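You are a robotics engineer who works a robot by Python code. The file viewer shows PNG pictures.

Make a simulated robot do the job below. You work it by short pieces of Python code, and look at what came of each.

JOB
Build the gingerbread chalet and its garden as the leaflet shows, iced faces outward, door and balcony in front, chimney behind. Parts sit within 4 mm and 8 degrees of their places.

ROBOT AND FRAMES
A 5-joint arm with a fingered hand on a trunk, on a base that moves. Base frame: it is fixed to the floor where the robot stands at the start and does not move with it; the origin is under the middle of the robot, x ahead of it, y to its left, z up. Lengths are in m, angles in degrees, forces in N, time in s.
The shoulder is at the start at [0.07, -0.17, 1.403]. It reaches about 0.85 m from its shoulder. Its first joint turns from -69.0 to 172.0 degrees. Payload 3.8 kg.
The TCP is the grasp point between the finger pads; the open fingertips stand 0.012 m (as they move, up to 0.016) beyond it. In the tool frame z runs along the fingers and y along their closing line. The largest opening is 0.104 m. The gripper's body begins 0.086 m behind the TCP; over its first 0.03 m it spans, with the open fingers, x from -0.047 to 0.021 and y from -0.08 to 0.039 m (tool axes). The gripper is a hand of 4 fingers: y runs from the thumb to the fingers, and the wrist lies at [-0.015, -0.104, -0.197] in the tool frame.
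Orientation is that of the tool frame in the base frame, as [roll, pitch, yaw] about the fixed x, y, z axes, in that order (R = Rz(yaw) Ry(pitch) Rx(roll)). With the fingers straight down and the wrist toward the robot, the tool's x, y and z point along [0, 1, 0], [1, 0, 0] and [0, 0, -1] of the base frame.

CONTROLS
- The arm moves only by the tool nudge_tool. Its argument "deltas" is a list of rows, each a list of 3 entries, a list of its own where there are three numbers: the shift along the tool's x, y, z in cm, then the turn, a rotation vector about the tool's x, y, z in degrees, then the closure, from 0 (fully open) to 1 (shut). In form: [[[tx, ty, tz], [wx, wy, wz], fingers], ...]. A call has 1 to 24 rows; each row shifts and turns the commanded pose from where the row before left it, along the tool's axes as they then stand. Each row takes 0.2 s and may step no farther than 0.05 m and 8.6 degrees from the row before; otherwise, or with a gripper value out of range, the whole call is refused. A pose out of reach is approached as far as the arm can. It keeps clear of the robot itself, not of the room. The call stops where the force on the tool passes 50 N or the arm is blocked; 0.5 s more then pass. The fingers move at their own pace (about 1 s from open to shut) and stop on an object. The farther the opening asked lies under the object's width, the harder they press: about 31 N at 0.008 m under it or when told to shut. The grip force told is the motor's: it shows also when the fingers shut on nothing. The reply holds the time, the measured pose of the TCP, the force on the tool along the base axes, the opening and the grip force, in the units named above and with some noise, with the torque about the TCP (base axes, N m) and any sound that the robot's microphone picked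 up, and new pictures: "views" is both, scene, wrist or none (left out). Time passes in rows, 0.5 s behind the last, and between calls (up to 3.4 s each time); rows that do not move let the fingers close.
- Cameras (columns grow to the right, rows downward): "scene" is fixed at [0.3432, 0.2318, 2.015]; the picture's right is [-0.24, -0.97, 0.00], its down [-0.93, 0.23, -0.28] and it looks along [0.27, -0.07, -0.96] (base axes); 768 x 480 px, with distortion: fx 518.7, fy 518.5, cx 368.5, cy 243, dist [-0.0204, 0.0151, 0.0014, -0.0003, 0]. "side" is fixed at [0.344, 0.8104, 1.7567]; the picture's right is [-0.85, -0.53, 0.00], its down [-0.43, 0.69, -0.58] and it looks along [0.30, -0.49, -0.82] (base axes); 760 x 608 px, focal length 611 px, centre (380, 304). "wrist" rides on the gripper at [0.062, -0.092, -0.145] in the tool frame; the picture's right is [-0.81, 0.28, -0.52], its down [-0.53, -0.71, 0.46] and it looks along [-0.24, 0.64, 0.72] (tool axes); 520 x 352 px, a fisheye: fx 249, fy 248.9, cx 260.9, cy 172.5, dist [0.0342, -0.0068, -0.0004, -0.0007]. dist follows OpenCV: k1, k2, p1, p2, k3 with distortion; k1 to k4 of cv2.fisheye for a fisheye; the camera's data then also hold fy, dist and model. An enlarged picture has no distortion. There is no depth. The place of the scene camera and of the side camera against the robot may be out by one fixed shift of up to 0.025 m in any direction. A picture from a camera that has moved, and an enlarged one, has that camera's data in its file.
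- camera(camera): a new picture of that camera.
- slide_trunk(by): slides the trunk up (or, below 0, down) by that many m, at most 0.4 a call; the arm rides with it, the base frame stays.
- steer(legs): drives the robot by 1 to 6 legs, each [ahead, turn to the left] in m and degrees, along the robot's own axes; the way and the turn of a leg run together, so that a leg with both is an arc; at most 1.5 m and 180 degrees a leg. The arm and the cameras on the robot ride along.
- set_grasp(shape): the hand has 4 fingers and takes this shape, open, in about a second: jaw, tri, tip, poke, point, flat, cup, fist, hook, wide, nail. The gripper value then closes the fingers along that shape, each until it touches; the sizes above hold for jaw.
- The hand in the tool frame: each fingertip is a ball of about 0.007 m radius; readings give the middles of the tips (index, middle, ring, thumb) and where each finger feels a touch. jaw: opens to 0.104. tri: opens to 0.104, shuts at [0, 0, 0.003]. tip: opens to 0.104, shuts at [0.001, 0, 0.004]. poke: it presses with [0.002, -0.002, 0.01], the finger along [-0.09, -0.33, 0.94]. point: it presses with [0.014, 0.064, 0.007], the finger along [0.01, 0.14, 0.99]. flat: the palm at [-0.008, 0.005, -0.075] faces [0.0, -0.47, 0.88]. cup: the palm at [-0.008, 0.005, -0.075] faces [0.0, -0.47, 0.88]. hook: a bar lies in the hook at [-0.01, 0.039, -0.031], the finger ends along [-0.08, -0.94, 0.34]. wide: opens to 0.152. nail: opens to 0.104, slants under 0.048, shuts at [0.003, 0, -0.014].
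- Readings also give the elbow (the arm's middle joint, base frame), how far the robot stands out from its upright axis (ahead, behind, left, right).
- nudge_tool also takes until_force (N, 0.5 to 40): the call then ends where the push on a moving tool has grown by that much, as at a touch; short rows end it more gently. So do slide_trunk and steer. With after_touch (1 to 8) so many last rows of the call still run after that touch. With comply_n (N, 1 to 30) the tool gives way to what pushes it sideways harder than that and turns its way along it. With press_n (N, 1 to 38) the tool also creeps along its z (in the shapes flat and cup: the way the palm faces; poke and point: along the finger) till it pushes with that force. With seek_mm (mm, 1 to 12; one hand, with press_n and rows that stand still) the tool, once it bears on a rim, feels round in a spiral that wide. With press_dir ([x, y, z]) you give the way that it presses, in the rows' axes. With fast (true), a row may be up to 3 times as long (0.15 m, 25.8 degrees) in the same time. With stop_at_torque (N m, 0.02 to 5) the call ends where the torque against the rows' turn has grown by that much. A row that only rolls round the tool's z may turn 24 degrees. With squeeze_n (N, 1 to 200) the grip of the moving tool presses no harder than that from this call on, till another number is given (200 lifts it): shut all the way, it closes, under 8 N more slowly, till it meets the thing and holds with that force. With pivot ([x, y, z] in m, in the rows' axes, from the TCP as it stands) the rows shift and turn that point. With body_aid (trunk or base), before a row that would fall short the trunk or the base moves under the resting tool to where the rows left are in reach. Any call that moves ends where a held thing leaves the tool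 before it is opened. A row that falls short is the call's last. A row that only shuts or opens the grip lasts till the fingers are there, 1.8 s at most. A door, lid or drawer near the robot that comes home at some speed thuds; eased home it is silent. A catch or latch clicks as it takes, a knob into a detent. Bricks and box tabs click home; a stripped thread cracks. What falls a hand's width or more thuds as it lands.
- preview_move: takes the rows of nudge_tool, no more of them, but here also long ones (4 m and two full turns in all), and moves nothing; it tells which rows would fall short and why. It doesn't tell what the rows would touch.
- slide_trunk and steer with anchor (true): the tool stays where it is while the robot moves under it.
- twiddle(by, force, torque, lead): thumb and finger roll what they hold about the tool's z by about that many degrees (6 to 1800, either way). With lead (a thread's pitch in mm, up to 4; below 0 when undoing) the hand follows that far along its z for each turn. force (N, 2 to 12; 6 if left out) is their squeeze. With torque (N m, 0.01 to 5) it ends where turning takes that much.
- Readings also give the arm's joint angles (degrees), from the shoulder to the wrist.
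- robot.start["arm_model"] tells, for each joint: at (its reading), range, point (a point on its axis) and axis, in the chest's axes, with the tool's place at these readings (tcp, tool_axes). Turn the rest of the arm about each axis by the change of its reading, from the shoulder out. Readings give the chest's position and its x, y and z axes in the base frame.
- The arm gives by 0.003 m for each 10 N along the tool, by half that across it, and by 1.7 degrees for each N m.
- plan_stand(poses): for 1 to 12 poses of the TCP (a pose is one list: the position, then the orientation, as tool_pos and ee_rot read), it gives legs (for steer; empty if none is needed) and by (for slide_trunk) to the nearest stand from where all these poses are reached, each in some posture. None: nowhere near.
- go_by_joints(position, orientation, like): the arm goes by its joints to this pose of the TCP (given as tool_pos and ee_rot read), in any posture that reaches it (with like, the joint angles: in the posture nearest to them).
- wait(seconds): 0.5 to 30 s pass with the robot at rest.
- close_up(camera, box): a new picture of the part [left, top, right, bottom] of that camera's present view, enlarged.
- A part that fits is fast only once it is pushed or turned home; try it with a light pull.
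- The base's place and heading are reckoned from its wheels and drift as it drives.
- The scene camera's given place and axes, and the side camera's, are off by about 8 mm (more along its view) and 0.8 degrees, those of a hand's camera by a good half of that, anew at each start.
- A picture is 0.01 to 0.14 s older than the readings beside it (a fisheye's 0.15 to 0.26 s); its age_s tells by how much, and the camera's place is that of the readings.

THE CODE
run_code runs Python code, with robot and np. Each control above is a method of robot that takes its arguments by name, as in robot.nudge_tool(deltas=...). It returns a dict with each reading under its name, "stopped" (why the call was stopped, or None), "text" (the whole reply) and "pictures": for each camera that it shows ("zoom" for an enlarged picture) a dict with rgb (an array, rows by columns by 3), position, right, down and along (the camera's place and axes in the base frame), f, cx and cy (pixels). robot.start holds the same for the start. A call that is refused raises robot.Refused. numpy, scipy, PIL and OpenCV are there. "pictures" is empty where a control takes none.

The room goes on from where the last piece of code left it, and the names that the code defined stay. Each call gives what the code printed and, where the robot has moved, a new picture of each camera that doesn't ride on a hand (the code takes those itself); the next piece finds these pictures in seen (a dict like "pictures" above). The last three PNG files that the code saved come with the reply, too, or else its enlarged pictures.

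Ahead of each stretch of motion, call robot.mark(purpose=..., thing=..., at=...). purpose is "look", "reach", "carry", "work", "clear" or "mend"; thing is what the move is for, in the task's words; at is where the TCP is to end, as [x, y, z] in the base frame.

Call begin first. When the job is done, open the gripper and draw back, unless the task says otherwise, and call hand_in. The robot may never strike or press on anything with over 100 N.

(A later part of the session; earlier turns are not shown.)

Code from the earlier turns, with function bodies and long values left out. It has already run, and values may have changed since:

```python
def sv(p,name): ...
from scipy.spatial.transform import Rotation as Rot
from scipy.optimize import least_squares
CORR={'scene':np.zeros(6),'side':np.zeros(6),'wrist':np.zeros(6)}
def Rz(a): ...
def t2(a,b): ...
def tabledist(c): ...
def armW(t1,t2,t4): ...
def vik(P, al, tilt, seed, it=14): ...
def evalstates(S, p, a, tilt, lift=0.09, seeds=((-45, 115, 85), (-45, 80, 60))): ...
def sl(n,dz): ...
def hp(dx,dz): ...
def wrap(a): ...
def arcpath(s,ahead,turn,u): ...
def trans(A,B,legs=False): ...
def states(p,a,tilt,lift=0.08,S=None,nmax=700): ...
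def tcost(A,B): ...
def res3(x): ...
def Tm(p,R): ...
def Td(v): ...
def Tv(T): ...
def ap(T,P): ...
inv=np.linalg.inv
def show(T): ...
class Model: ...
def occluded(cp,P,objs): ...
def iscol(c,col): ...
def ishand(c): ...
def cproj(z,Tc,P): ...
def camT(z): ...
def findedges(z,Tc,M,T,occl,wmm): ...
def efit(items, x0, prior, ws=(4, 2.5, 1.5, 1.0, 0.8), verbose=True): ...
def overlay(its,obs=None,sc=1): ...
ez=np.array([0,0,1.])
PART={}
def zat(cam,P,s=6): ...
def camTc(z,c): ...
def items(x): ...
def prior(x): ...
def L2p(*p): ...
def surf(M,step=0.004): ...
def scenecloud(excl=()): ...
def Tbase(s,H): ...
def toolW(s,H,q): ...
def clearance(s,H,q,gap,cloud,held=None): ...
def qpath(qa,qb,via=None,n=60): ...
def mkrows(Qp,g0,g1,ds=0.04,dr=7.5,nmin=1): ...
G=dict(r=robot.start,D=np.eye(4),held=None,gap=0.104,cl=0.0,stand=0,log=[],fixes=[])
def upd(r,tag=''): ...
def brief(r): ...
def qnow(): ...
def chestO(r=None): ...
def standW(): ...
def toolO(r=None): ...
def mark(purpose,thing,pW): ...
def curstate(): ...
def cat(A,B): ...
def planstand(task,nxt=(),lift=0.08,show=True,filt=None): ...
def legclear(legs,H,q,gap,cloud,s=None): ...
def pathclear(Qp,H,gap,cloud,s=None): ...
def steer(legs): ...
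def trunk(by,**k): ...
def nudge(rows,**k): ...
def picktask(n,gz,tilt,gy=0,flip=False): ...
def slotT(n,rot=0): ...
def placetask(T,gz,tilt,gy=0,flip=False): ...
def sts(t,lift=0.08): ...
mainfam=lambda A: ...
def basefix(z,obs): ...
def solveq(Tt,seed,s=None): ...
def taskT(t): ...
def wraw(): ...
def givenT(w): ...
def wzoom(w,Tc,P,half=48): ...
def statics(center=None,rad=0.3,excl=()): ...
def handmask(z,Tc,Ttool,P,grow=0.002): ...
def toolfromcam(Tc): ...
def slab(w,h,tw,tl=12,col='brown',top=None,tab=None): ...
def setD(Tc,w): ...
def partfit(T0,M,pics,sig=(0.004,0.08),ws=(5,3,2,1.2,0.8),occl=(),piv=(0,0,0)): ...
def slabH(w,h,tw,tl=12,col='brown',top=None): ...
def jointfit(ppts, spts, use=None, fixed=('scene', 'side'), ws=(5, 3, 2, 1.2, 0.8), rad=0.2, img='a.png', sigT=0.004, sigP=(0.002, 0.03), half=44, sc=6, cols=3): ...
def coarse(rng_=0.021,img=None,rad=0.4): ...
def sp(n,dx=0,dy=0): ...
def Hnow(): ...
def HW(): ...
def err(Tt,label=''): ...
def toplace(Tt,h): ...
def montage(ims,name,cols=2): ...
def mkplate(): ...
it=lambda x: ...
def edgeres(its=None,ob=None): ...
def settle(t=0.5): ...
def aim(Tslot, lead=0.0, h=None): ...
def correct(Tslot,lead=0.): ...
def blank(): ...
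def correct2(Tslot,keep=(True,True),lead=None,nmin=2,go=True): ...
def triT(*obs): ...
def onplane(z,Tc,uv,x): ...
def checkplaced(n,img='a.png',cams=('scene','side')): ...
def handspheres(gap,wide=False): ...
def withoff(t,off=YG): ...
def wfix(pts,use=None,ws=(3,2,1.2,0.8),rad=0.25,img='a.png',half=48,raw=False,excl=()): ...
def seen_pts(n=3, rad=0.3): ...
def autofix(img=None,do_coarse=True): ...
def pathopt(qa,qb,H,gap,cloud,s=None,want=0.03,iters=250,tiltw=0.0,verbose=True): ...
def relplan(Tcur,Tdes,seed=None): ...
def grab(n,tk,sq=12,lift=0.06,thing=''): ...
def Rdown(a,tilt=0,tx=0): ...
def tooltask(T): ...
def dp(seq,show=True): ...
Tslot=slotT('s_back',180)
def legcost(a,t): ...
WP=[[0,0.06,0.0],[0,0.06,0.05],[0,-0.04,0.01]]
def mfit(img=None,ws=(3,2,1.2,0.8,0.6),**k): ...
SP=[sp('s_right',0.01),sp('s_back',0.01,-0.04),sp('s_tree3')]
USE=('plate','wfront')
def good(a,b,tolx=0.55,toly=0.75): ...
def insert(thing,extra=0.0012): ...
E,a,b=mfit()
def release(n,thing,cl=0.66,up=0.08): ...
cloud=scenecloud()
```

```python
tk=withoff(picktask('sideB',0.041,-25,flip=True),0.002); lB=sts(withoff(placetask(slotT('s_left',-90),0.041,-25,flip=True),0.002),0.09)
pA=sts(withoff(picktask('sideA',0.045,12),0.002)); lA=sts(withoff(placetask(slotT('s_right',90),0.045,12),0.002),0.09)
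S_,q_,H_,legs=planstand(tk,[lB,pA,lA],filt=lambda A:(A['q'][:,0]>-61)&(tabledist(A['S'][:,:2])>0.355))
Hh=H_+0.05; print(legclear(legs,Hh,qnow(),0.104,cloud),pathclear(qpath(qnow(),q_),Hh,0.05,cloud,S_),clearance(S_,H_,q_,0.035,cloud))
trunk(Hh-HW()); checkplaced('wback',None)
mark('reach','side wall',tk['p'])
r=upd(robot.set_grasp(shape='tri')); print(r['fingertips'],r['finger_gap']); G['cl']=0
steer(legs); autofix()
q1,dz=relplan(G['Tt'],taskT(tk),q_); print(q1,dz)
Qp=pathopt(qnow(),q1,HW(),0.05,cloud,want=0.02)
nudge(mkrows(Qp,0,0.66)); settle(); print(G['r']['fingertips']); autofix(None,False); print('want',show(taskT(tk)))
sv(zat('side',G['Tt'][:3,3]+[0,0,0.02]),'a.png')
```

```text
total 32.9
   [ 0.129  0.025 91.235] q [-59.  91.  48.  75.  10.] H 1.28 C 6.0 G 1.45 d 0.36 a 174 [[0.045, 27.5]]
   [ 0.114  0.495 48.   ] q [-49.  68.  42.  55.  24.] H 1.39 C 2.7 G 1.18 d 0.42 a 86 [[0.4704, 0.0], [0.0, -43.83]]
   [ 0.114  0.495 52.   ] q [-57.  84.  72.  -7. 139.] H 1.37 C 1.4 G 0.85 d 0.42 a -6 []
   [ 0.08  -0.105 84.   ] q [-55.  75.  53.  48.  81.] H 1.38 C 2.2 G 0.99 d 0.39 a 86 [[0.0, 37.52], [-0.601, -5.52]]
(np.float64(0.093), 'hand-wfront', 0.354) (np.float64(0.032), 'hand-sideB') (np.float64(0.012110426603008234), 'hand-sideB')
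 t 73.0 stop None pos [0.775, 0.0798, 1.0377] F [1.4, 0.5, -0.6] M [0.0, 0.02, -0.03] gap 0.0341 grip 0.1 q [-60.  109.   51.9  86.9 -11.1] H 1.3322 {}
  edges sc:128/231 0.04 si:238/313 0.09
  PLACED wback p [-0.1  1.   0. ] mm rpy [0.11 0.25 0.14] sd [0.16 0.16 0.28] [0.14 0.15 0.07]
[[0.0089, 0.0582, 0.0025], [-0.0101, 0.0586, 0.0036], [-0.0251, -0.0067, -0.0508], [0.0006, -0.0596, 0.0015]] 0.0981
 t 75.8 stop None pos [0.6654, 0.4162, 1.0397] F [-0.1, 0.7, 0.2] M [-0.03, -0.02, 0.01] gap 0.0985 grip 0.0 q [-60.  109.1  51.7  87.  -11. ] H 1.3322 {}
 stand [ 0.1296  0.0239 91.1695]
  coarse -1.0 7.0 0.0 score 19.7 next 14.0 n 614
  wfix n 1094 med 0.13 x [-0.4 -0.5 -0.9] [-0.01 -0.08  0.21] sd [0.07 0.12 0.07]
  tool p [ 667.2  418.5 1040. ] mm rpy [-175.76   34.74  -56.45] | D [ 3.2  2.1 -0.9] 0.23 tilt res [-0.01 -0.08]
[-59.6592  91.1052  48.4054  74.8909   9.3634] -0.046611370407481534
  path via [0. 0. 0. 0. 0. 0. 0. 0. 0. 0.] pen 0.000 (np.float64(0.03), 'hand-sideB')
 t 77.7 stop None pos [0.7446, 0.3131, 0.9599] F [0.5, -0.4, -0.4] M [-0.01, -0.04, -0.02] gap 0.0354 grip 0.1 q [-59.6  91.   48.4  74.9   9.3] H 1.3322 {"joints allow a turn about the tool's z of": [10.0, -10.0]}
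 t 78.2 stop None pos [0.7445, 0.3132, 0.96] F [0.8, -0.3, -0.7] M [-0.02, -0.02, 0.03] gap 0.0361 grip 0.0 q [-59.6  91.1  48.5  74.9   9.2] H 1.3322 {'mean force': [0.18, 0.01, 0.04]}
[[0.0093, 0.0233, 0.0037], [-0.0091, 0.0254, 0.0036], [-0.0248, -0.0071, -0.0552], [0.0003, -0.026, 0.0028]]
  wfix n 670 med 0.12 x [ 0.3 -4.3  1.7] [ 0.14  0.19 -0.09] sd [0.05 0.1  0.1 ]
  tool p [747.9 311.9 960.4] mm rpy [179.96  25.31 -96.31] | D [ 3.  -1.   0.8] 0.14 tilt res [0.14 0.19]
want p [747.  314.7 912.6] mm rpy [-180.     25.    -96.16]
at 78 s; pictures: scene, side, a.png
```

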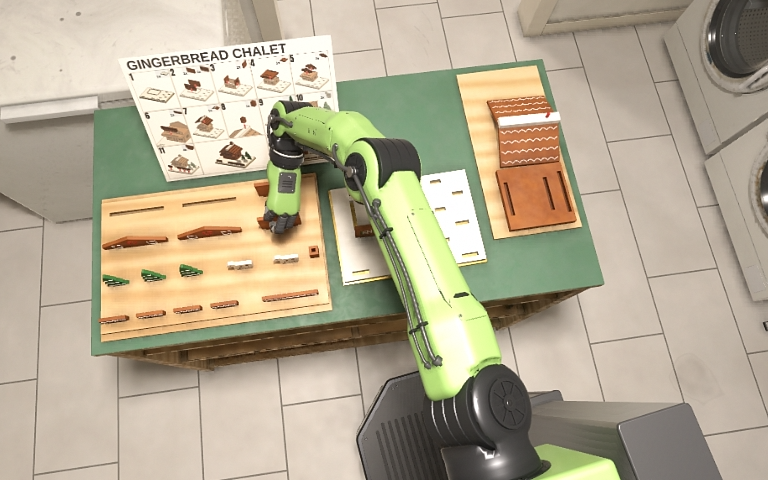

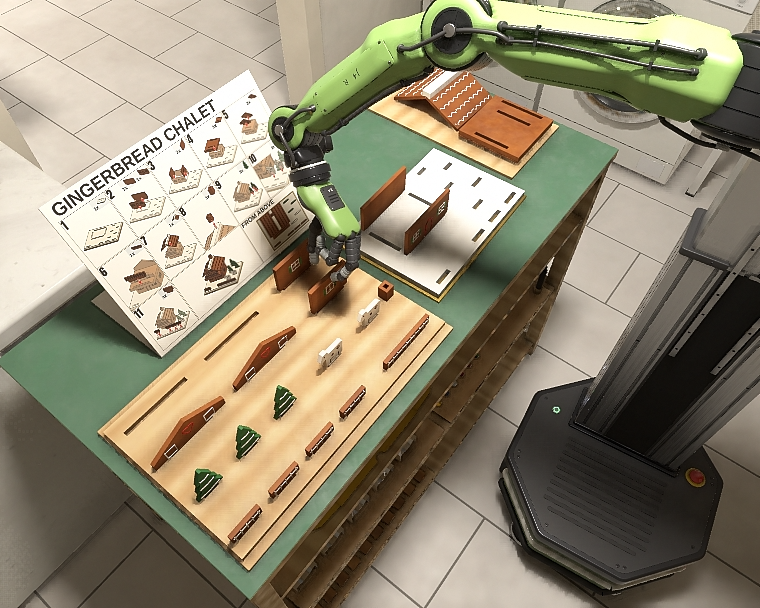

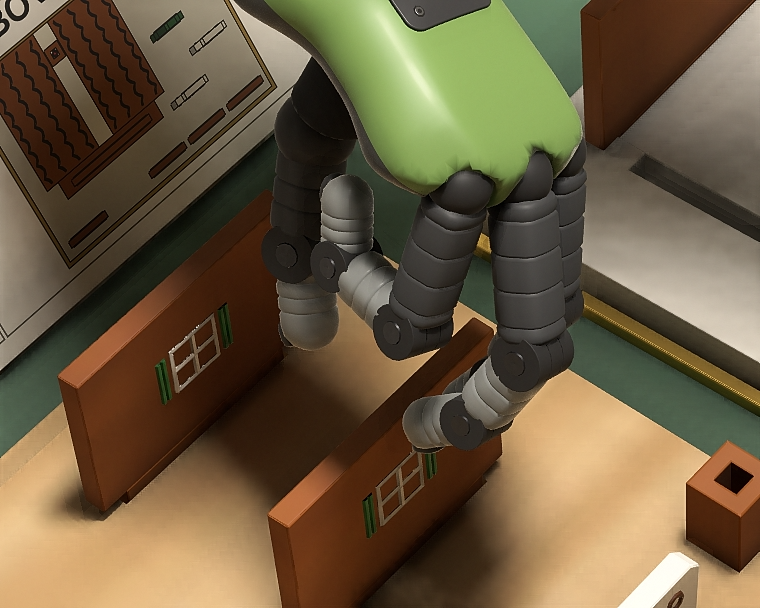

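```python
def handeye(apply=False):
    F=G['fixes']; sts_=sorted({f['stand'] for f in F})
    def rs(x):
        X=Td(x[:6]); Wt=Td(np.r_[0,0,x[6],x[7],x[8],0]); r=[(x[:3]-CORR0w[:3])/0.0015,(x[3:6]-CORR0w[3:])/0.005,x[6:9]/0.005]
        for f in F:
            d=x[9+3*sts_.index(f['stand']):][:3]; Dn=Tm([d[0],d[1],0],Rz(np.degrees(d[2])))
            E=Tv(inv(Tm([0.75,0.3,0.9],np.eye(3))@Wt@Tm([-0.75,-0.3,-0.9],np.eye(3))@Dn@f['given']@X)@f['Tc']); r+=[E[:3]/0.0012,E[3:]/0.002]
        return np.concatenate(r)
    so=least_squares(rs,np.r_[CORR['wrist'],np.zeros(3+3*len(sts_))],loss='soft_l1'); cov=np.linalg.inv(so.jac.T@so.jac)
    print('X',so.x[:6],'was',CORR['wrist'],'\n sd',np.sqrt(np.diag(cov))[:9],'z,tilt',so.x[6:9],'rms',so.fun[9:].reshape(-1,6).std(0))
    if apply: CORR['wrist']=so.x[:6].copy()
    return so
CORR0w=CORR['wrist'].copy(); so=handeye()
print([(f['stand'],(inv(toolO(f['r']))@f['given'])[:3,3].round(4).tolist()) for f in G['fixes']][-8:])
```

```text
X [-0.0032  0.0024  0.0005  0.0118 -0.0017  0.0034] was [-0.002   0.002   0.0017  0.0109 -0.004   0.0044] 
 sd [0.0012 0.0012 0.0013 0.0015 0.0008 0.0014 0.0013 0.0005 0.0008] z,tilt [ 0.0004  0.0002 -0.0001] rms [0.6585 0.5397 0.8293 0.9735 1.0104 0.6401]
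[(3, [0.0608, -0.0912, -0.1456]), (3, [0.0619, -0.093, -0.1457]), (4, [0.0624, -0.0909, -0.1457]), (4, [0.0622, -0.0928, -0.1471]), (4, [0.0627, -0.092, -0.146]), (4, [0.061, -0.0927, -0.146]), (5, [0.0631, -0.0913, -0.1472]), (5, [0.0643, -0.0927, -0.1459])]
at 78 s; pictures: none, as the robot has not moved
```

```python
so=handeye(True)
_hs=handspheres
def handspheres(gap,wide=False):
    S=_hs(gap).copy(); sh=G['r']['shape']
    def tuck(x):
        pts=np.array([(x+0.003,-0.007,-0.055),(x+0.001,0.003,-0.037),(x-0.002,0.03,-0.043),(x-0.005,0.022,-0.085)]); rs=[0.007,0.008,0.009,0.012]
        return np.array([np.r_[pts[i]*(1-s)+pts[i+1]*s,rs[i]*(1-s)+rs[i+1]*s] for i in range(3) for s in np.linspace(0,1,4)])
    if sh in('tri','tip'): S[24:36]=tuck(-0.028)
    if sh=='tip': S[12:24]=tuck(-0.011)
    return S
def approach(tk,tol=(0.0009,0.003,0.7)):
    E=inv(Tm(tk['p'],Rz(tk['a'])))@G['Tt']; dy=np.degrees(Rot.from_matrix(G['Tt'][:3,:3]@taskT(tk)[:3,:3].T).magnitude()); print('  off across %.1f along %.1f up %.1f mm, turn %.2f'%(*(E[:3,3]*1000),dy))
    if abs(E[0,3])>tol[0] or abs(E[1,3])>tol[1] or dy>tol[2]:
        q1,dz=relplan(G['Tt'],taskT(tk)); nudge(mkrows(qpath(qnow(),q1,n=8),0,G['cl'],nmin=2)); T=taskT(tk); T[2,3]-=dz; G['Tt']=T
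autofix(None,False)
tk=withoff(picktask('sideB',0.041,-25,flip=True),0.0035); approach(tk)
grab('sideB',tk,12,0.105,'side wall')
WP=[[0,-0.035,0.0],[0,-0.03,0.05],[0,0.03,0.01]]
jointfit(WP,seen_pts(2),ws=(5,3,2,1.2,0.8))
```

```text
X [-0.0032  0.0024  0.0005  0.0118 -0.0017  0.0034] was [-0.002   0.002   0.0017  0.0109 -0.004   0.0044] 
 sd [0.0012 0.0012 0.0013 0.0015 0.0008 0.0014 0.0013 0.0005 0.0008] z,tilt [ 0.0004  0.0002 -0.0001] rms [0.6585 0.5397 0.8293 0.9735 1.0104 0.6401]
  wfix n 726 med 0.11 x [-1.   0.9  0.1] [ 0.01  0.08 -0.03] sd [0.05 0.09 0.09]
  tool p [746.9 312.8 960.5] mm rpy [-179.9    25.2   -96.29] | D [1.8 0.4 0.9] 0.11 tilt res [0.01 0.08]
  off across -1.6 along 1.9 up 47.9 mm, turn 0.28
 t 78.9 stop None pos [0.7442, 0.3143, 0.9601] F [-0.3, 0.5, 0.0] M [-0.02, 0.02, -0.01] gap 0.0361 grip 0.1 q [-59.5  91.3  48.6  74.9   9.5] H 1.3322 {"joints allow a turn about the tool's z of": [10.0, -10.0]}
 t 82.4 stop None pos [0.7452, 0.3149, 0.9111] F [-0.4, 0.7, -0.4] M [-0.01, -0.01, 0.01] gap 0.0361 grip 0.1 q [-59.5  91.3  48.8  74.5   9.4] H 1.2832 {}
 t 84.3 stop None pos [0.7455, 0.3144, 0.9106] F [-0.4, 0.1, 0.3] M [0.01, 0.02, -0.03] gap 0.003 grip 11.7 q [-59.5  91.2  48.8  74.5   9.4] H 1.2832 {'mean force': [-0.07, -0.13, 0.23], 'touch': [[0.0089, 0.0027, 0.0038], [-0.0093, 0.0011, 0.0037], None, [-0.0004, -0.0063, 0.0035]], "joints allow a turn about the tool's z of": [0.0, -10.0]}
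  tips [[0.0085, 0.0074, 0.0035], [-0.0088, 0.0067, 0.0039], [-0.0254, -0.0068, -0.056], [0.0003, -0.0104, 0.0024]]
 t 86.1 stop None pos [0.7444, 0.3146, 1.0161] F [-0.4, -0.2, -0.1] M [0.01, 0.0, -0.01] gap 0.0021 grip 12.0 q [-59.5  91.3  48.6  75.    9.5] H 1.3881999999999999 {'touch': [[0.0089, 0.0025, 0.0035], [-0.0094, 0.0018, 0.0037], None, [0.0008, -0.0057, 0.0035]]}
  edges wr:85/121 0.04 wr:74/118 0.03 wr:50/71 0.09 sc:94/107 0.07 si:161/198 0.10 wr:10/10 0.06 wr:90/106 0.39 wr:1/1 0.33 wr:17/44 0.09 wr:7/23 0.58 wr:104/111 0.15 wr:73/91 0.06 wr:173/310 0.09
  dtool [-0.9 -2.   0. ] [ 0.02  0.11 -0.04] dgrip [-1.3  0.4  0.1] [ 0.96 -1.95  1.38] sd [0.07 0.09 0.13] [0.11 0.07 0.09]
  tool p [ 745.1  314.1 1017.2] mm rpy [179.85  25.14 -96.25] | D [ 0.7 -1.1  0.9] 0.07 tilt res [0.02 0.11]
  part p [748.7 315.  976.4] mm rpy [ 1.08 -1.83 -4.82] | in tool p [16.1 -3.6 37.5] mm rpy [155.94   1.2  -92.07]
at 86 s; pictures: scene, side, a.png
```

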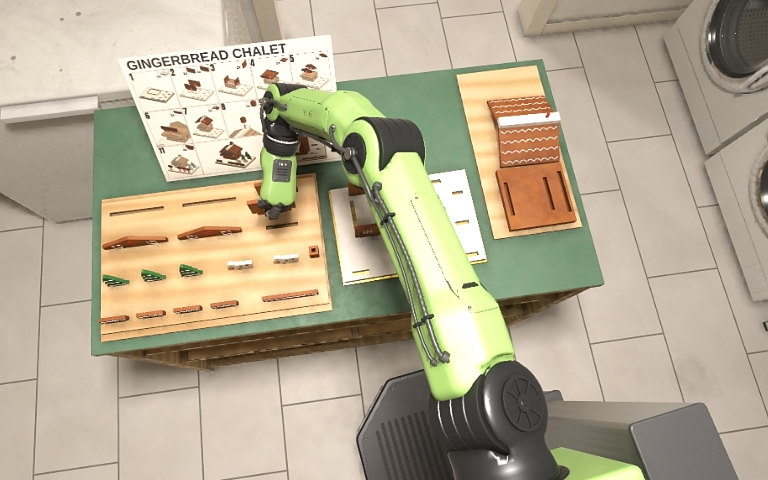

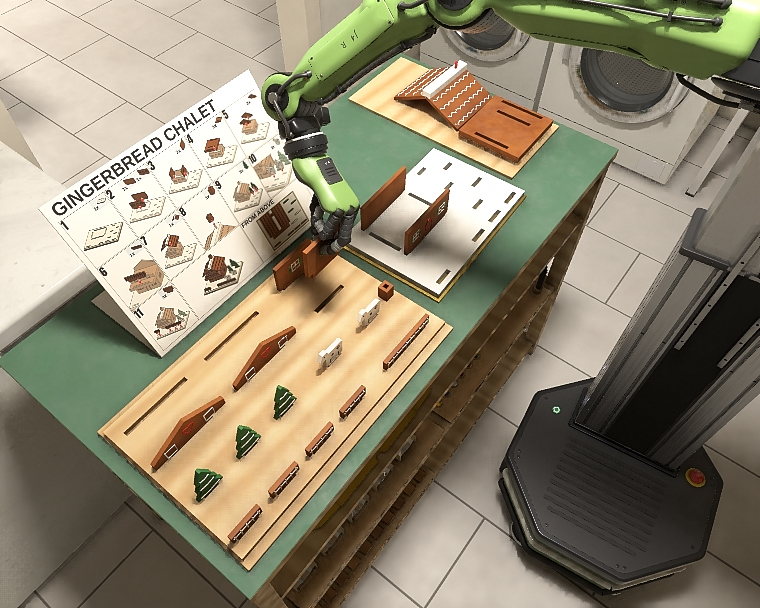

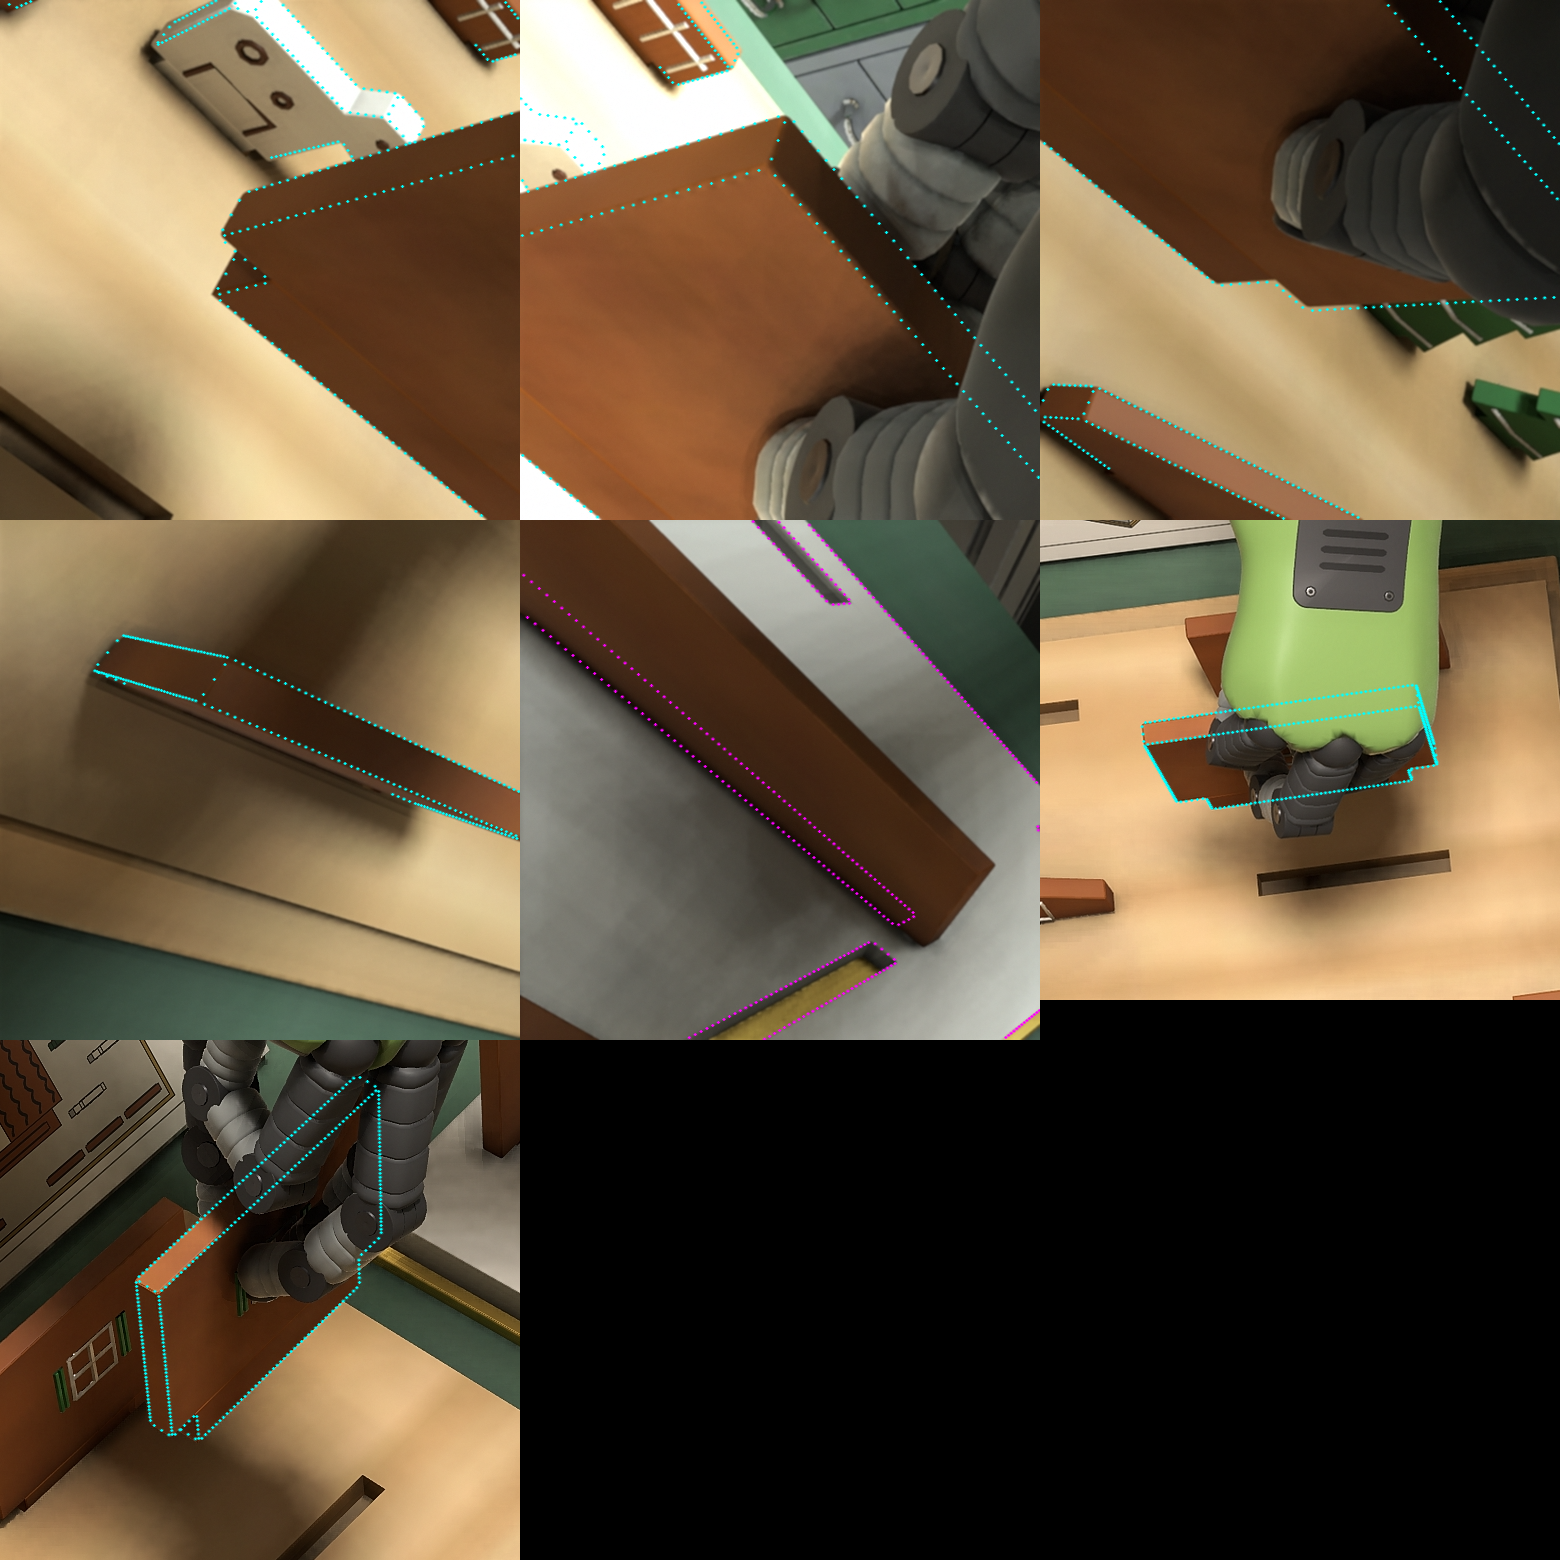

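```python
YG=0.002
Tslot=slotT('s_left',-90); tk=tooltask(Tslot@inv(G['held'][1])); cloud=scenecloud()
okS=lambda A:(A['q'][:,0]>-61)&(tabledist(A['S'][:,:2])>0.355)&(A['S'][:,0]<0.3)
pA=sts(withoff(picktask('sideA',0.047,8),YG)); lA=sts(withoff(placetask(slotT('s_right',90),0.047,8),YG),0.095)
S_,q_,H_,legs=planstand(tk,[pA,lA],lift=0.095,filt=okS)
Hc=max(HW(),H_+0.093); print(Hc,HW())
print('base first',legclear(legs,Hc,qnow(),0.008,cloud),pathclear(qpath(qnow(),q_),Hc,0.008,cloud,S_))
print('arm first',pathclear(qpath(qnow(),q_),Hc,0.008,cloud),legclear(legs,Hc,q_,0.008,cloud))
print([clearance(S_,H_+h,q_,0.008,cloud,G['held']) for h in (0.08,0.04)],clearance(S_,H_,q_,0.035,cloud))
```

```text
total 24.4
   [ 0.147  0.522 44.   ] q [-50.  68.  43.  56.  23.] H 1.39 C 2.7 G 1.11 d 0.39 a 84 [[0.4969, -6.97], [0.0, -40.2]]
   [ 0.147  0.522 48.   ] q [-59.  86.  79. -14. 136.] H 1.38 C 2.1 G 0.72 d 0.39 a -6 []
   [ 0.077 -0.135 84.   ] q [-55.  77.  57.  40.  80.] H 1.39 C 1.9 G 0.94 d 0.39 a 86 [[0.0, 35.8], [-0.66, 0.2]]
1.47964251034503 1.3891249789131264
base first (np.float64(0.126), 'part-sideA', 0.357) (np.float64(0.026), 'part-wback')
arm first (np.float64(0.038), 'part-wback') (np.float64(0.02), 'part-sideA', 0.357)
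[(np.float64(0.014902597682667712), 'part-wback'), (np.float64(0.002197842476496001), 'part-wback')] (np.float64(0.021881033440017517), 'hand-wfront')
at 86 s; pictures: none, as the robot has not moved
```

```python
mark('carry','side wall',tk['p'])
trunk(Hc-HW()); steer(legs); coarse()
jointfit(WP,seen_pts(3),fixed=(),ws=(4,2.5,1.5,1),img=None,rad=0.35)
q1,dz=relplan(G['Tt'],aim(Tslot,0)@inv(G['held'][1]),q_); print(q1,dz)
Qp=pathopt(qnow(),q1,HW(),0.008,cloud,want=0.025); assert pathclear(Qp,HW(),0.008,cloud)[0]>0.015
nudge(mkrows(Qp,1,1)); settle()
SP=[sp('s_left',0.03,-0.02),ap(PART['wback']['T'],[0,-0.03,0.05])]; USE=('plate','wfront','wback')
mfit('a.png',ws=(4,2.5,1.5,1,0.7))
```

```text
t 87.7 stop None pos [0.7443, 0.315, 1.1059] F [-0.9, -0.3, 0.6] M [-0.03, -0.01, 0.01] gap 0.0021 grip 12.1 q [-59.6  91.2  48.9  74.5   9.4] H 1.4782000000000002 {'touch': [[0.0085, 0.0014, 0.0036], [-0.0092, 0.0016, 0.0031], None, [-0.0005, -0.0064, 0.0035]]}
 t 92.7 stop None pos [0.7746, 0.2647, 1.1068] F [0.2, 0.4, -0.3] M [-0.01, 0.04, 0.03] gap 0.0019 grip 11.8 q [-59.7  91.4  48.7  74.7   9.7] H 1.4792 {'touch': [[0.0091, 0.0006, 0.0038], [-0.0081, 0.0026, 0.0043], None, [0.0012, -0.0061, 0.0024]]}
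 stand [ 0.1444  0.5207 44.0714]
  coarse 3.7 8.0 0.0 score 21.5 next 16.6 n 764
  edges wr:88/122 0.01 wr:59/112 0.04 wr:48/71 0.05 wr:18/19 0.02 wr:45/45 0.14 wr:72/72 0.02 wr:78/113 0.12 wr:73/77 0.18 wr:96/127 0.06 wr:128/151 0.08 wr:135/159 0.06 wr:48/63 0.34 wr:27/28 0.31 wr:83/94 0.28 wr:7/7 0.03
  dtool [-1.6 -1.5 -0.1] [ 0.15 -0.18  0.02] dgrip [-0.1  0.1 -0.3] [-2.01 -2.02  1.69] sd [0.32 0.45 0.44] [0.17 0.21 0.12]
  tool p [ 779.   269.6 1108.2] mm rpy [-179.77   25.1  -143.24] | D [2.8 5.2 0.8] 0.09 tilt res [ 0.14 -0.18]
  part p [ 782.1  265.5 1067.3] mm rpy [ -1.07  -4.19 -50.28] | in tool p [17.3 -5.  37. ] mm rpy [153.86   2.31 -94.46]
[-46.6495  65.2453  40.1448  58.1185  21.9328] -0.08775832989837129
  path via [0. 0. 0. 0. 0. 0. 0. 0. 0. 0.] pen 0.000 (np.float64(0.021), 'part-wfront')
 t 95.3 stop None pos [0.7291, 0.1453, 0.9996] F [-0.2, 0.2, -0.5] M [-0.01, -0.01, -0.06] gap 0.0016 grip 12.5 q [-46.8  65.5  40.2  58.3  22. ] H 1.4792 {'touch': [[0.0093, 0.0013, 0.0042], [-0.0087, 0.0025, 0.0042], None, [0.0012, -0.0057, 0.0023]], "joints allow a turn about the tool's z of": [0.0, 0.0]}
 t 95.8 stop None pos [0.729, 0.1452, 0.9996] F [0.2, -0.8, -0.4] M [0.02, 0.03, 0.02] gap 0.0016 grip 12.0 q [-46.8  65.5  40.2  58.3  22. ] H 1.4792 {'mean force': [-0.31, -0.36, -0.04], 'touch': [[0.0098, 0.0012, 0.0032], [-0.0093, 0.0016, 0.0039], None, [0.002, -0.0057, 0.003]]}
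  edges wr:83/121 0.03 wr:70/104 0.07 wr:51/67 0.07 wr:18/18 0.05 wr:25/27 0.08 sc:46/48 0.12 si:151/225 0.17 wr:70/102 0.03 wr:26/26 0.08 wr:3/3 0.05 wr:17/17 0.02 wr:69/69 0.16 wr:103/137 0.03 wr:29/44 0.23 wr:64/64 0.05 wr:79/83 0.04 wr:154/154 0.08
  dtool [ 2.9  1.9 -0.1] [-0.06 -0.    0.2 ] dgrip [ 0.4 -0.1 -0.2] [ 1.15 -0.03 -0.8 ] sd [0.06 0.09 0.11] [0.11 0.09 0.07]
  tool p [ 735.3  154.5 1000.5] mm rpy [175.77  25.7  171.12] | D [6.2 4.6 0.7] 0.28 tilt res [-0.06 -0.  ]
  part p [736.3 151.7 959.1] mm rpy [  0.96  -0.24 -94.84] | in tool p [16.7 -5.4 37.6] mm rpy [155.04   2.68 -93.75]
  ERR  p [-1.   2.4 89.2] mm rpy [ 0.96 -0.24 -0.37] | tab ends [-0.76 37.55 77.79] [ -1.21 -32.44  76.62]
at 96 s; pictures: scene, side, a.png
```

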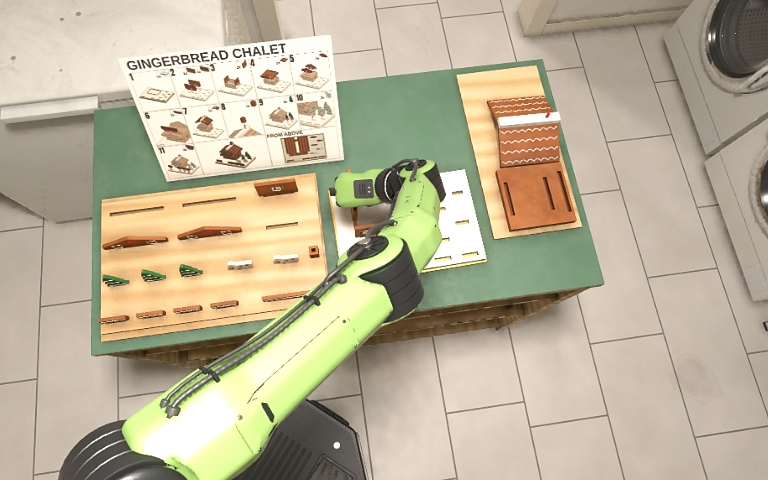

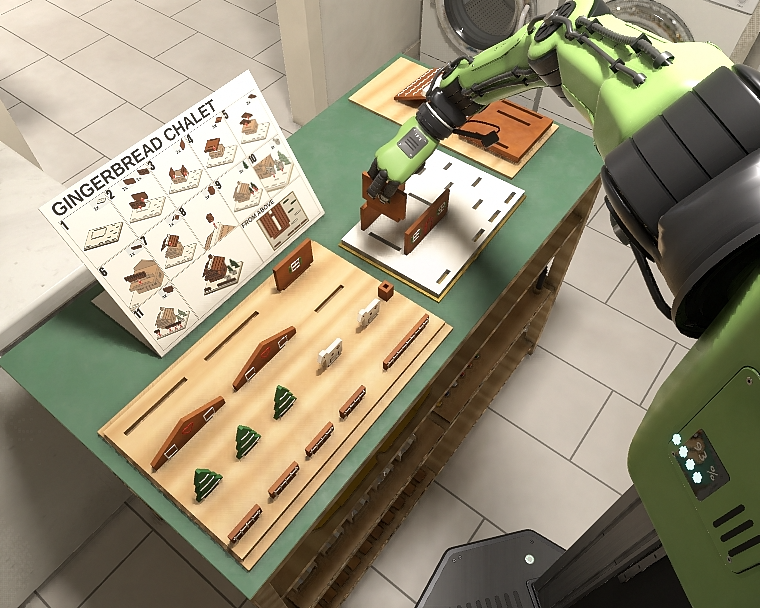

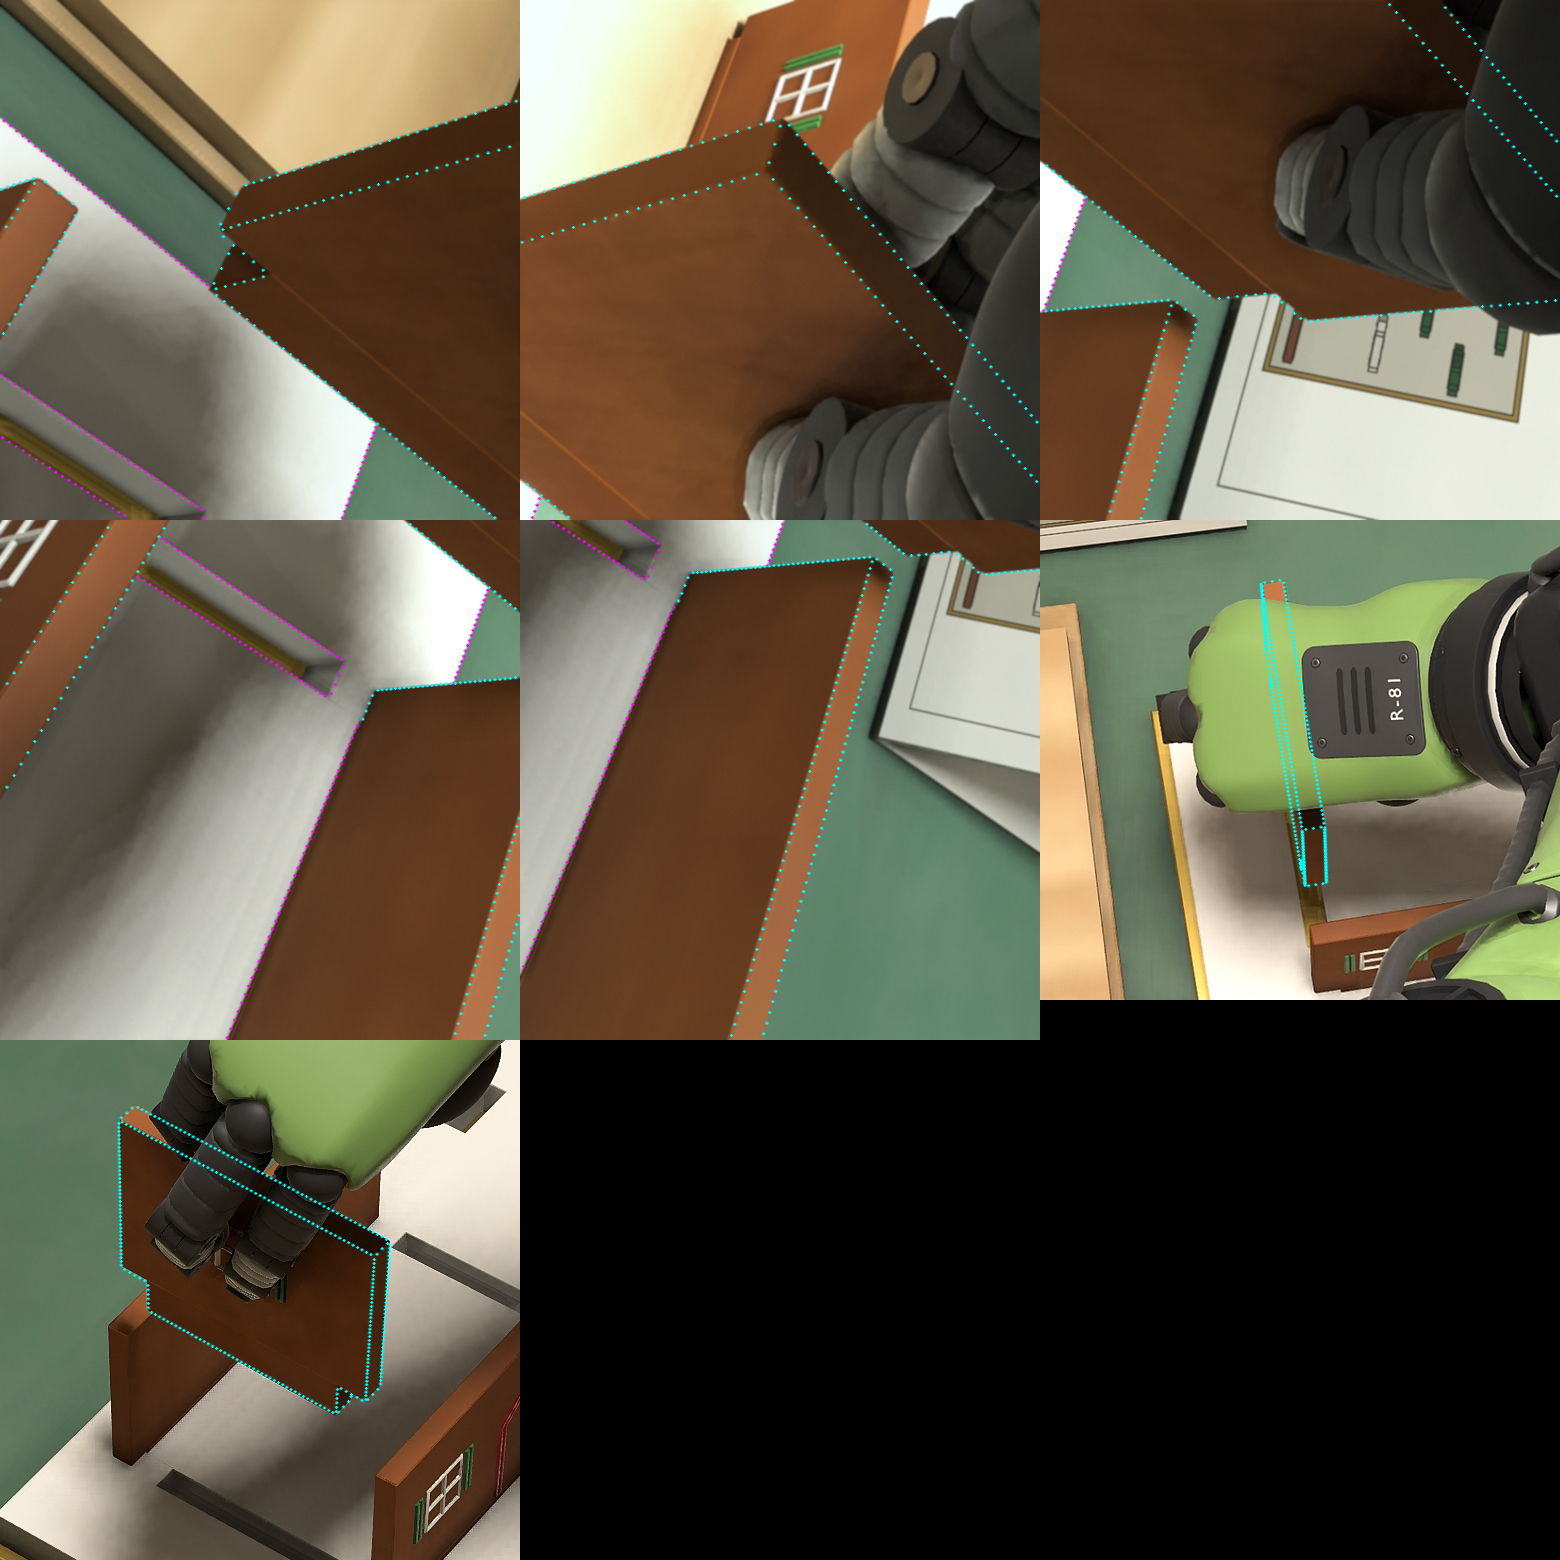

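```python
def lowest():
    E=inv(Tslot)@G['Tp']; M=G['held'][0]; return ap(E,[[0,M.tw/2000,-M.tl/1000],[0,-M.tw/2000,-M.tl/1000]])[:,2].min()
def seat(thing,tries=3):
    for k in range(tries+1):
        E,a,b=mfit()
        if good(a,b):
            d=insert(thing); E,a,b=mfit(); return d>-0.002 and E[2,3]<0.002
        if k==tries: return False
        dz=correct2(Tslot,go=False); rise=-dz-E[2,3]
        if lowest()+rise<0.0015: print('would touch'); return False
        correct2(Tslot); settle()
dz=correct2(Tslot,lead=0.5); r=trunk(dz+0.018,until_force=3)
SP=[sp('s_left',0.03,-0.02),ap(PART['wback']['T'],[0,-0.03,0.03])]
if not r['stopped']: settle(); ok=seat('side wall'); print(ok)
```

```text
rows [[[0.0752, -0.0558, -0.1034], [-0.0638, 0.2422, -0.1544], 1.0], [[0.0756, -0.0551, -0.1033], [-0.0634, 0.2429, -0.1535], 1.0]] trunk to seat -0.0903
 t 96.9 stop None pos [0.7263, 0.1447, 1.0002] F [-0.6, 0.5, 0.6] M [0.01, -0.01, -0.01] gap 0.0016 grip 11.9 q [-47.2  65.5  40.   58.9  22.4] H 1.4792 {'touch': [[0.0087, 0.0007, 0.0046], [-0.0087, 0.0023, 0.0041], None, [0.0013, -0.0067, 0.0029]], "joints allow a turn about the tool's z of": [0.0, 0.0]}
 t 102.0 stop None pos [0.727, 0.1459, 0.9276] F [-0.4, 0.5, -1.2] M [0.01, -0.01, 0.02] gap 0.0016 grip 12.2 q [-47.1  65.5  40.1  58.7  22.3] H 1.4072 {'touch': [[0.0094, 0.001, 0.0037], [-0.0093, 0.0023, 0.0041], None, [0.0012, -0.0059, 0.0027]]}
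 t 102.5 stop None pos [0.727, 0.1459, 0.9278] F [0.7, -0.1, -1.1] M [0.02, 0.02, 0.01] gap 0.0016 grip 12.2 q [-47.1  65.5  40.2  58.6  22.3] H 1.4072 {'mean force': [0.04, 0.11, -0.32], 'touch': [[0.0085, 0.0014, 0.0044], [-0.0091, 0.0018, 0.0042], None, [0.0017, -0.006, 0.0026]]}
  edges wr:21/33 0.09 wr:57/86 0.06 wr:41/65 0.06 wr:31/46 0.07 wr:15/25 0.02 sc:20/21 0.13 si:134/194 0.14 wr:32/45 0.03 wr:88/115 0.07 wr:52/55 0.06 wr:32/44 0.01 wr:19/21 0.03 wr:35/36 0.07 wr:48/60 0.02 wr:32/55 0.01 wr:6/9 0.10 wr:56/58 0.03 wr:85/89 0.16
  dtool [ 0.3  0.3 -0.2] [-0.07  0.02 -0.03] dgrip [-0.1 -0.1  0. ] [ 0.06 -0.11  0.09] sd [0.07 0.1  0.09] [0.13 0.11 0.09]
  tool p [732.4 153.6 929.1] mm rpy [175.7   25.19 171.03] | D [6.5 5.2 0.5] 0.26 tilt res [-0.07  0.02]
  part p [733.  150.9 887.7] mm rpy [  0.52  -0.24 -94.81] | in tool p [16.7 -5.4 37.5] mm rpy [155.1    2.74 -93.87]
  ERR  p [ 0.  -0.9 17.8] mm rpy [ 0.52 -0.24 -0.33] | tab ends [ 0.28 34.21  6.11] [ -0.12 -35.79   5.48]
  rows [[[-0.0732, 0.0111, -0.067], [-0.0698, 0.0113, -0.1481], 1.0], [[-0.0731, 0.0113, -0.0671], [-0.0699, 0.0117, -0.1483], 1.0]] trunk to seat -0.0196
  rows [[[-0.0732, 0.0111, -0.067], [-0.0698, 0.0113, -0.1481], 1.0], [[-0.0731, 0.0113, -0.0671], [-0.0699, 0.0117, -0.1483], 1.0]] trunk to seat -0.0196
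 t 103.4 stop None pos [0.7255, 0.1449, 0.9294] F [0.3, 0.3, -1.2] M [-0.03, -0.01, 0.02] gap 0.0021 grip 11.8 q [-47.3  65.7  40.   59.1  22.2] H 1.4072 {'touch': [[0.0096, 0.0009, 0.0046], [-0.0099, 0.0021, 0.0037], None, [0.0009, -0.0071, 0.003]], "joints allow a turn about the tool's z of": [0.0, 0.0]}
 t 103.9 stop None pos [0.7255, 0.145, 0.9294] F [-0.2, -0.5, 0.2] M [0.01, -0.01, 0.0] gap 0.0021 grip 12.1 q [-47.3  65.7  40.   59.1  22.2] H 1.4072 {'mean force': [-0.12, 0.01, -0.24], 'touch': [[0.0083, 0.0009, 0.0046], [-0.0101, 0.0022, 0.0039], None, [0.0007, -0.0068, 0.0031]]}
  edges wr:28/39 0.05 wr:56/87 0.07 wr:51/67 0.05 wr:35/48 0.05 wr:18/24 0.07 sc:20/20 0.14 si:106/170 0.12 wr:31/45 0.02 wr:90/116 0.07 wr:46/49 0.09 wr:32/45 0.01 wr:13/15 0.03 wr:38/38 0.06 wr:48/63 0.01 wr:30/55 0.01 wr:8/10 0.04 wr:56/58 0.02 wr:88/91 0.08
  dtool [ 0.3 -0.2  0.6] [-0.05 -0.01  0.08] dgrip [0.3 0.2 0.3] [-0.79  0.22  1.04] sd [0.07 0.1  0.09] [0.13 0.11 0.09]
  tool p [732.6 153.5 930.8] mm rpy [175.74  25.21 171.51] | D [7.  4.  1.1] 0.33 tilt res [-0.05 -0.01]
  part p [732.8 150.6 889.7] mm rpy [ -0.26  -0.07 -93.31] | in tool p [16.9 -5.6 37.1] mm rpy [154.27   2.1  -94.72]
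  ERR  p [ 0.4 -1.1 19.8] mm rpy [-0.26 -0.07  1.17] | tab ends [-0.32 33.86  7.62] [  1.1  -36.12   7.94]
  rows [[[0.0165, 0.0099, 0.1696], [0.2495, -0.04, 0.5264], 1.0], [[0.0172, 0.0113, 0.1689], [0.2479, -0.0384, 0.5273], 1.0]] trunk to seat -0.0166
  rows [[[0.0165, 0.0099, 0.1696], [0.2495, -0.04, 0.5264], 1.0], [[0.0172, 0.0113, 0.1689], [0.2479, -0.0384, 0.5273], 1.0]] trunk to seat -0.0166
 t 104.7 stop None pos [0.7292, 0.1452, 0.926] F [-1.1, -0.2, -0.3] M [0.02, -0.01, 0.05] gap 0.0021 grip 12.0 q [-46.9  65.6  40.   58.6  23. ] H 1.4072 {'touch': [[0.0084, 0.0012, 0.0039], [-0.0089, 0.002, 0.0045], None, [0.0009, -0.0061, 0.0027]], "joints allow a turn about the tool's z of": [0.0, 0.0]}
 t 105.2 stop None pos [0.7292, 0.1454, 0.9258] F [0.7, -0.2, -0.5] M [0.0, -0.03, 0.02] gap 0.0021 grip 11.8 q [-46.9  65.6  40.   58.5  23. ] H 1.4072 {'mean force': [0.2, -0.1, -1.14], 'touch': [[0.0089, 0.0008, 0.0033], [-0.0107, 0.0023, 0.004], None, [0.0015, -0.0064, 0.0034]]}
  edges wr:13/35 0.09 wr:67/91 0.06 wr:38/67 0.08 wr:25/44 0.05 wr:11/23 0.04 sc:25/25 0.04 si:118/196 0.11 wr:30/43 0.03 wr:97/115 0.09 wr:1/1 0.02 wr:50/52 0.11 wr:30/44 0.02 wr:17/20 0.05 wr:26/28 0.11 wr:45/59 0.01 wr:37/57 0.03 wr:6/8 0.12 wr:56/58 0.02 wr:79/82 0.16
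  dtool [-0.5  0.7 -0.3] [-0.03 -0.13 -0.08] dgrip [ 0.1 -0.2  0.1] [-0.03  0.09 -0.02] sd [0.08 0.11 0.1 ] [0.14 0.13 0.1 ]
  tool p [734.4 153.9 927.1] mm rpy [175.53  24.93 170.34] | D [6.3 5.9 0.9] 0.25 tilt res [-0.03 -0.13]
  part p [734.2 151.2 886.1] mm rpy [ -0.55   0.24 -94.41] | in tool p [17.  -5.6 36.9] mm rpy [154.25   2.03 -94.67]
  ERR  p [-0.4  0.4 16.2] mm rpy [-0.55  0.24  0.07] | tab ends [-0.46 35.24  3.85] [ -0.37 -34.75   4.52]
 t 106.8 stop None pos [0.7288, 0.146, 0.9087] F [0.1, 0.6, -0.6] M [0.03, 0.0, -0.03] gap 0.0021 grip 11.5 q [-46.8  65.3  40.4  57.7  22.7] H 1.3892 {'touch': [[0.0095, 0.0007, 0.0041], [-0.0098, 0.002, 0.0039], None, [0.001, -0.0072, 0.0027]]}
  sank 18.0 of 16.2 mm
  edges wr:40/59 0.07 wr:20/34 0.09 wr:6/15 0.06 wr:3/15 0.07 sc:10/11 0.12 si:93/125 0.04 wr:37/38 0.02 wr:71/79 0.04 wr:8/8 0.01 wr:74/82 0.03 wr:34/37 0.03 wr:53/55 0.01 wr:1/1 0.00 wr:46/50 0.04 wr:52/55 0.02 wr:1/1 0.07 wr:52/53 0.01 wr:80/81 0.17
  dtool [-0.3 -0.2  1.6] [ 0.01  0.08 -0.07] dgrip [-0.6  0.3 -0.5] [ 0.18 -0.1  -0.25] sd [0.16 0.14 0.13] [0.19 0.21 0.13]
  tool p [734.1 153.9 911.3] mm rpy [175.71  25.1  170.22] | D [5.8 6.6 2.4] 0.17 tilt res [0.02 0.08]
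  part p [734.4 151.5 869.8] mm rpy [ -0.22  -0.03 -94.84] | in tool p [17.  -5.1 37.6] mm rpy [154.43   2.22 -94.49]
  ERR  p [-0.7  0.5 -0.1] mm rpy [-0.22 -0.03 -0.37] | tab ends [ -0.46  35.49 -12.24] [ -0.91 -34.5  -11.97]
True
at 107 s; pictures: scene, side, z.png
```

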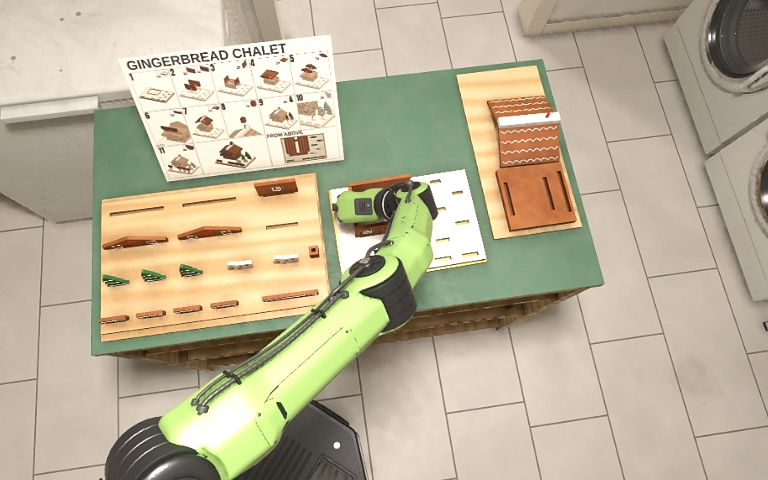

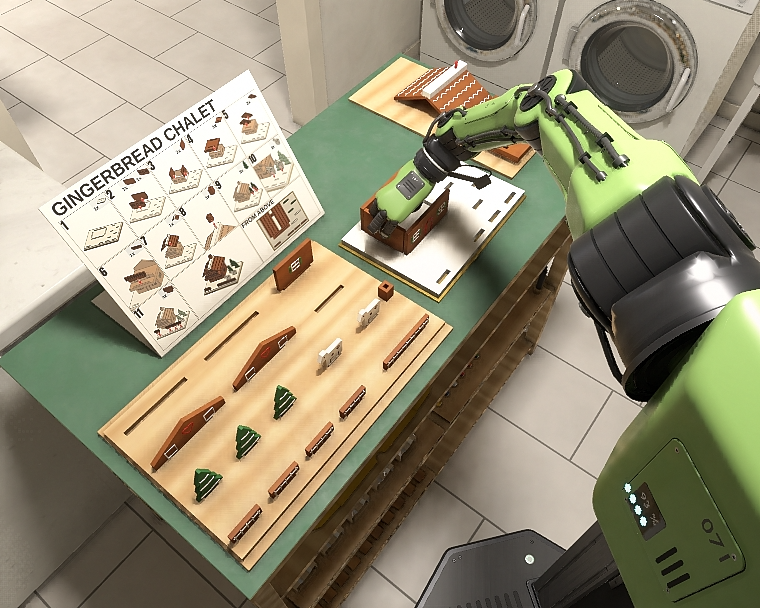

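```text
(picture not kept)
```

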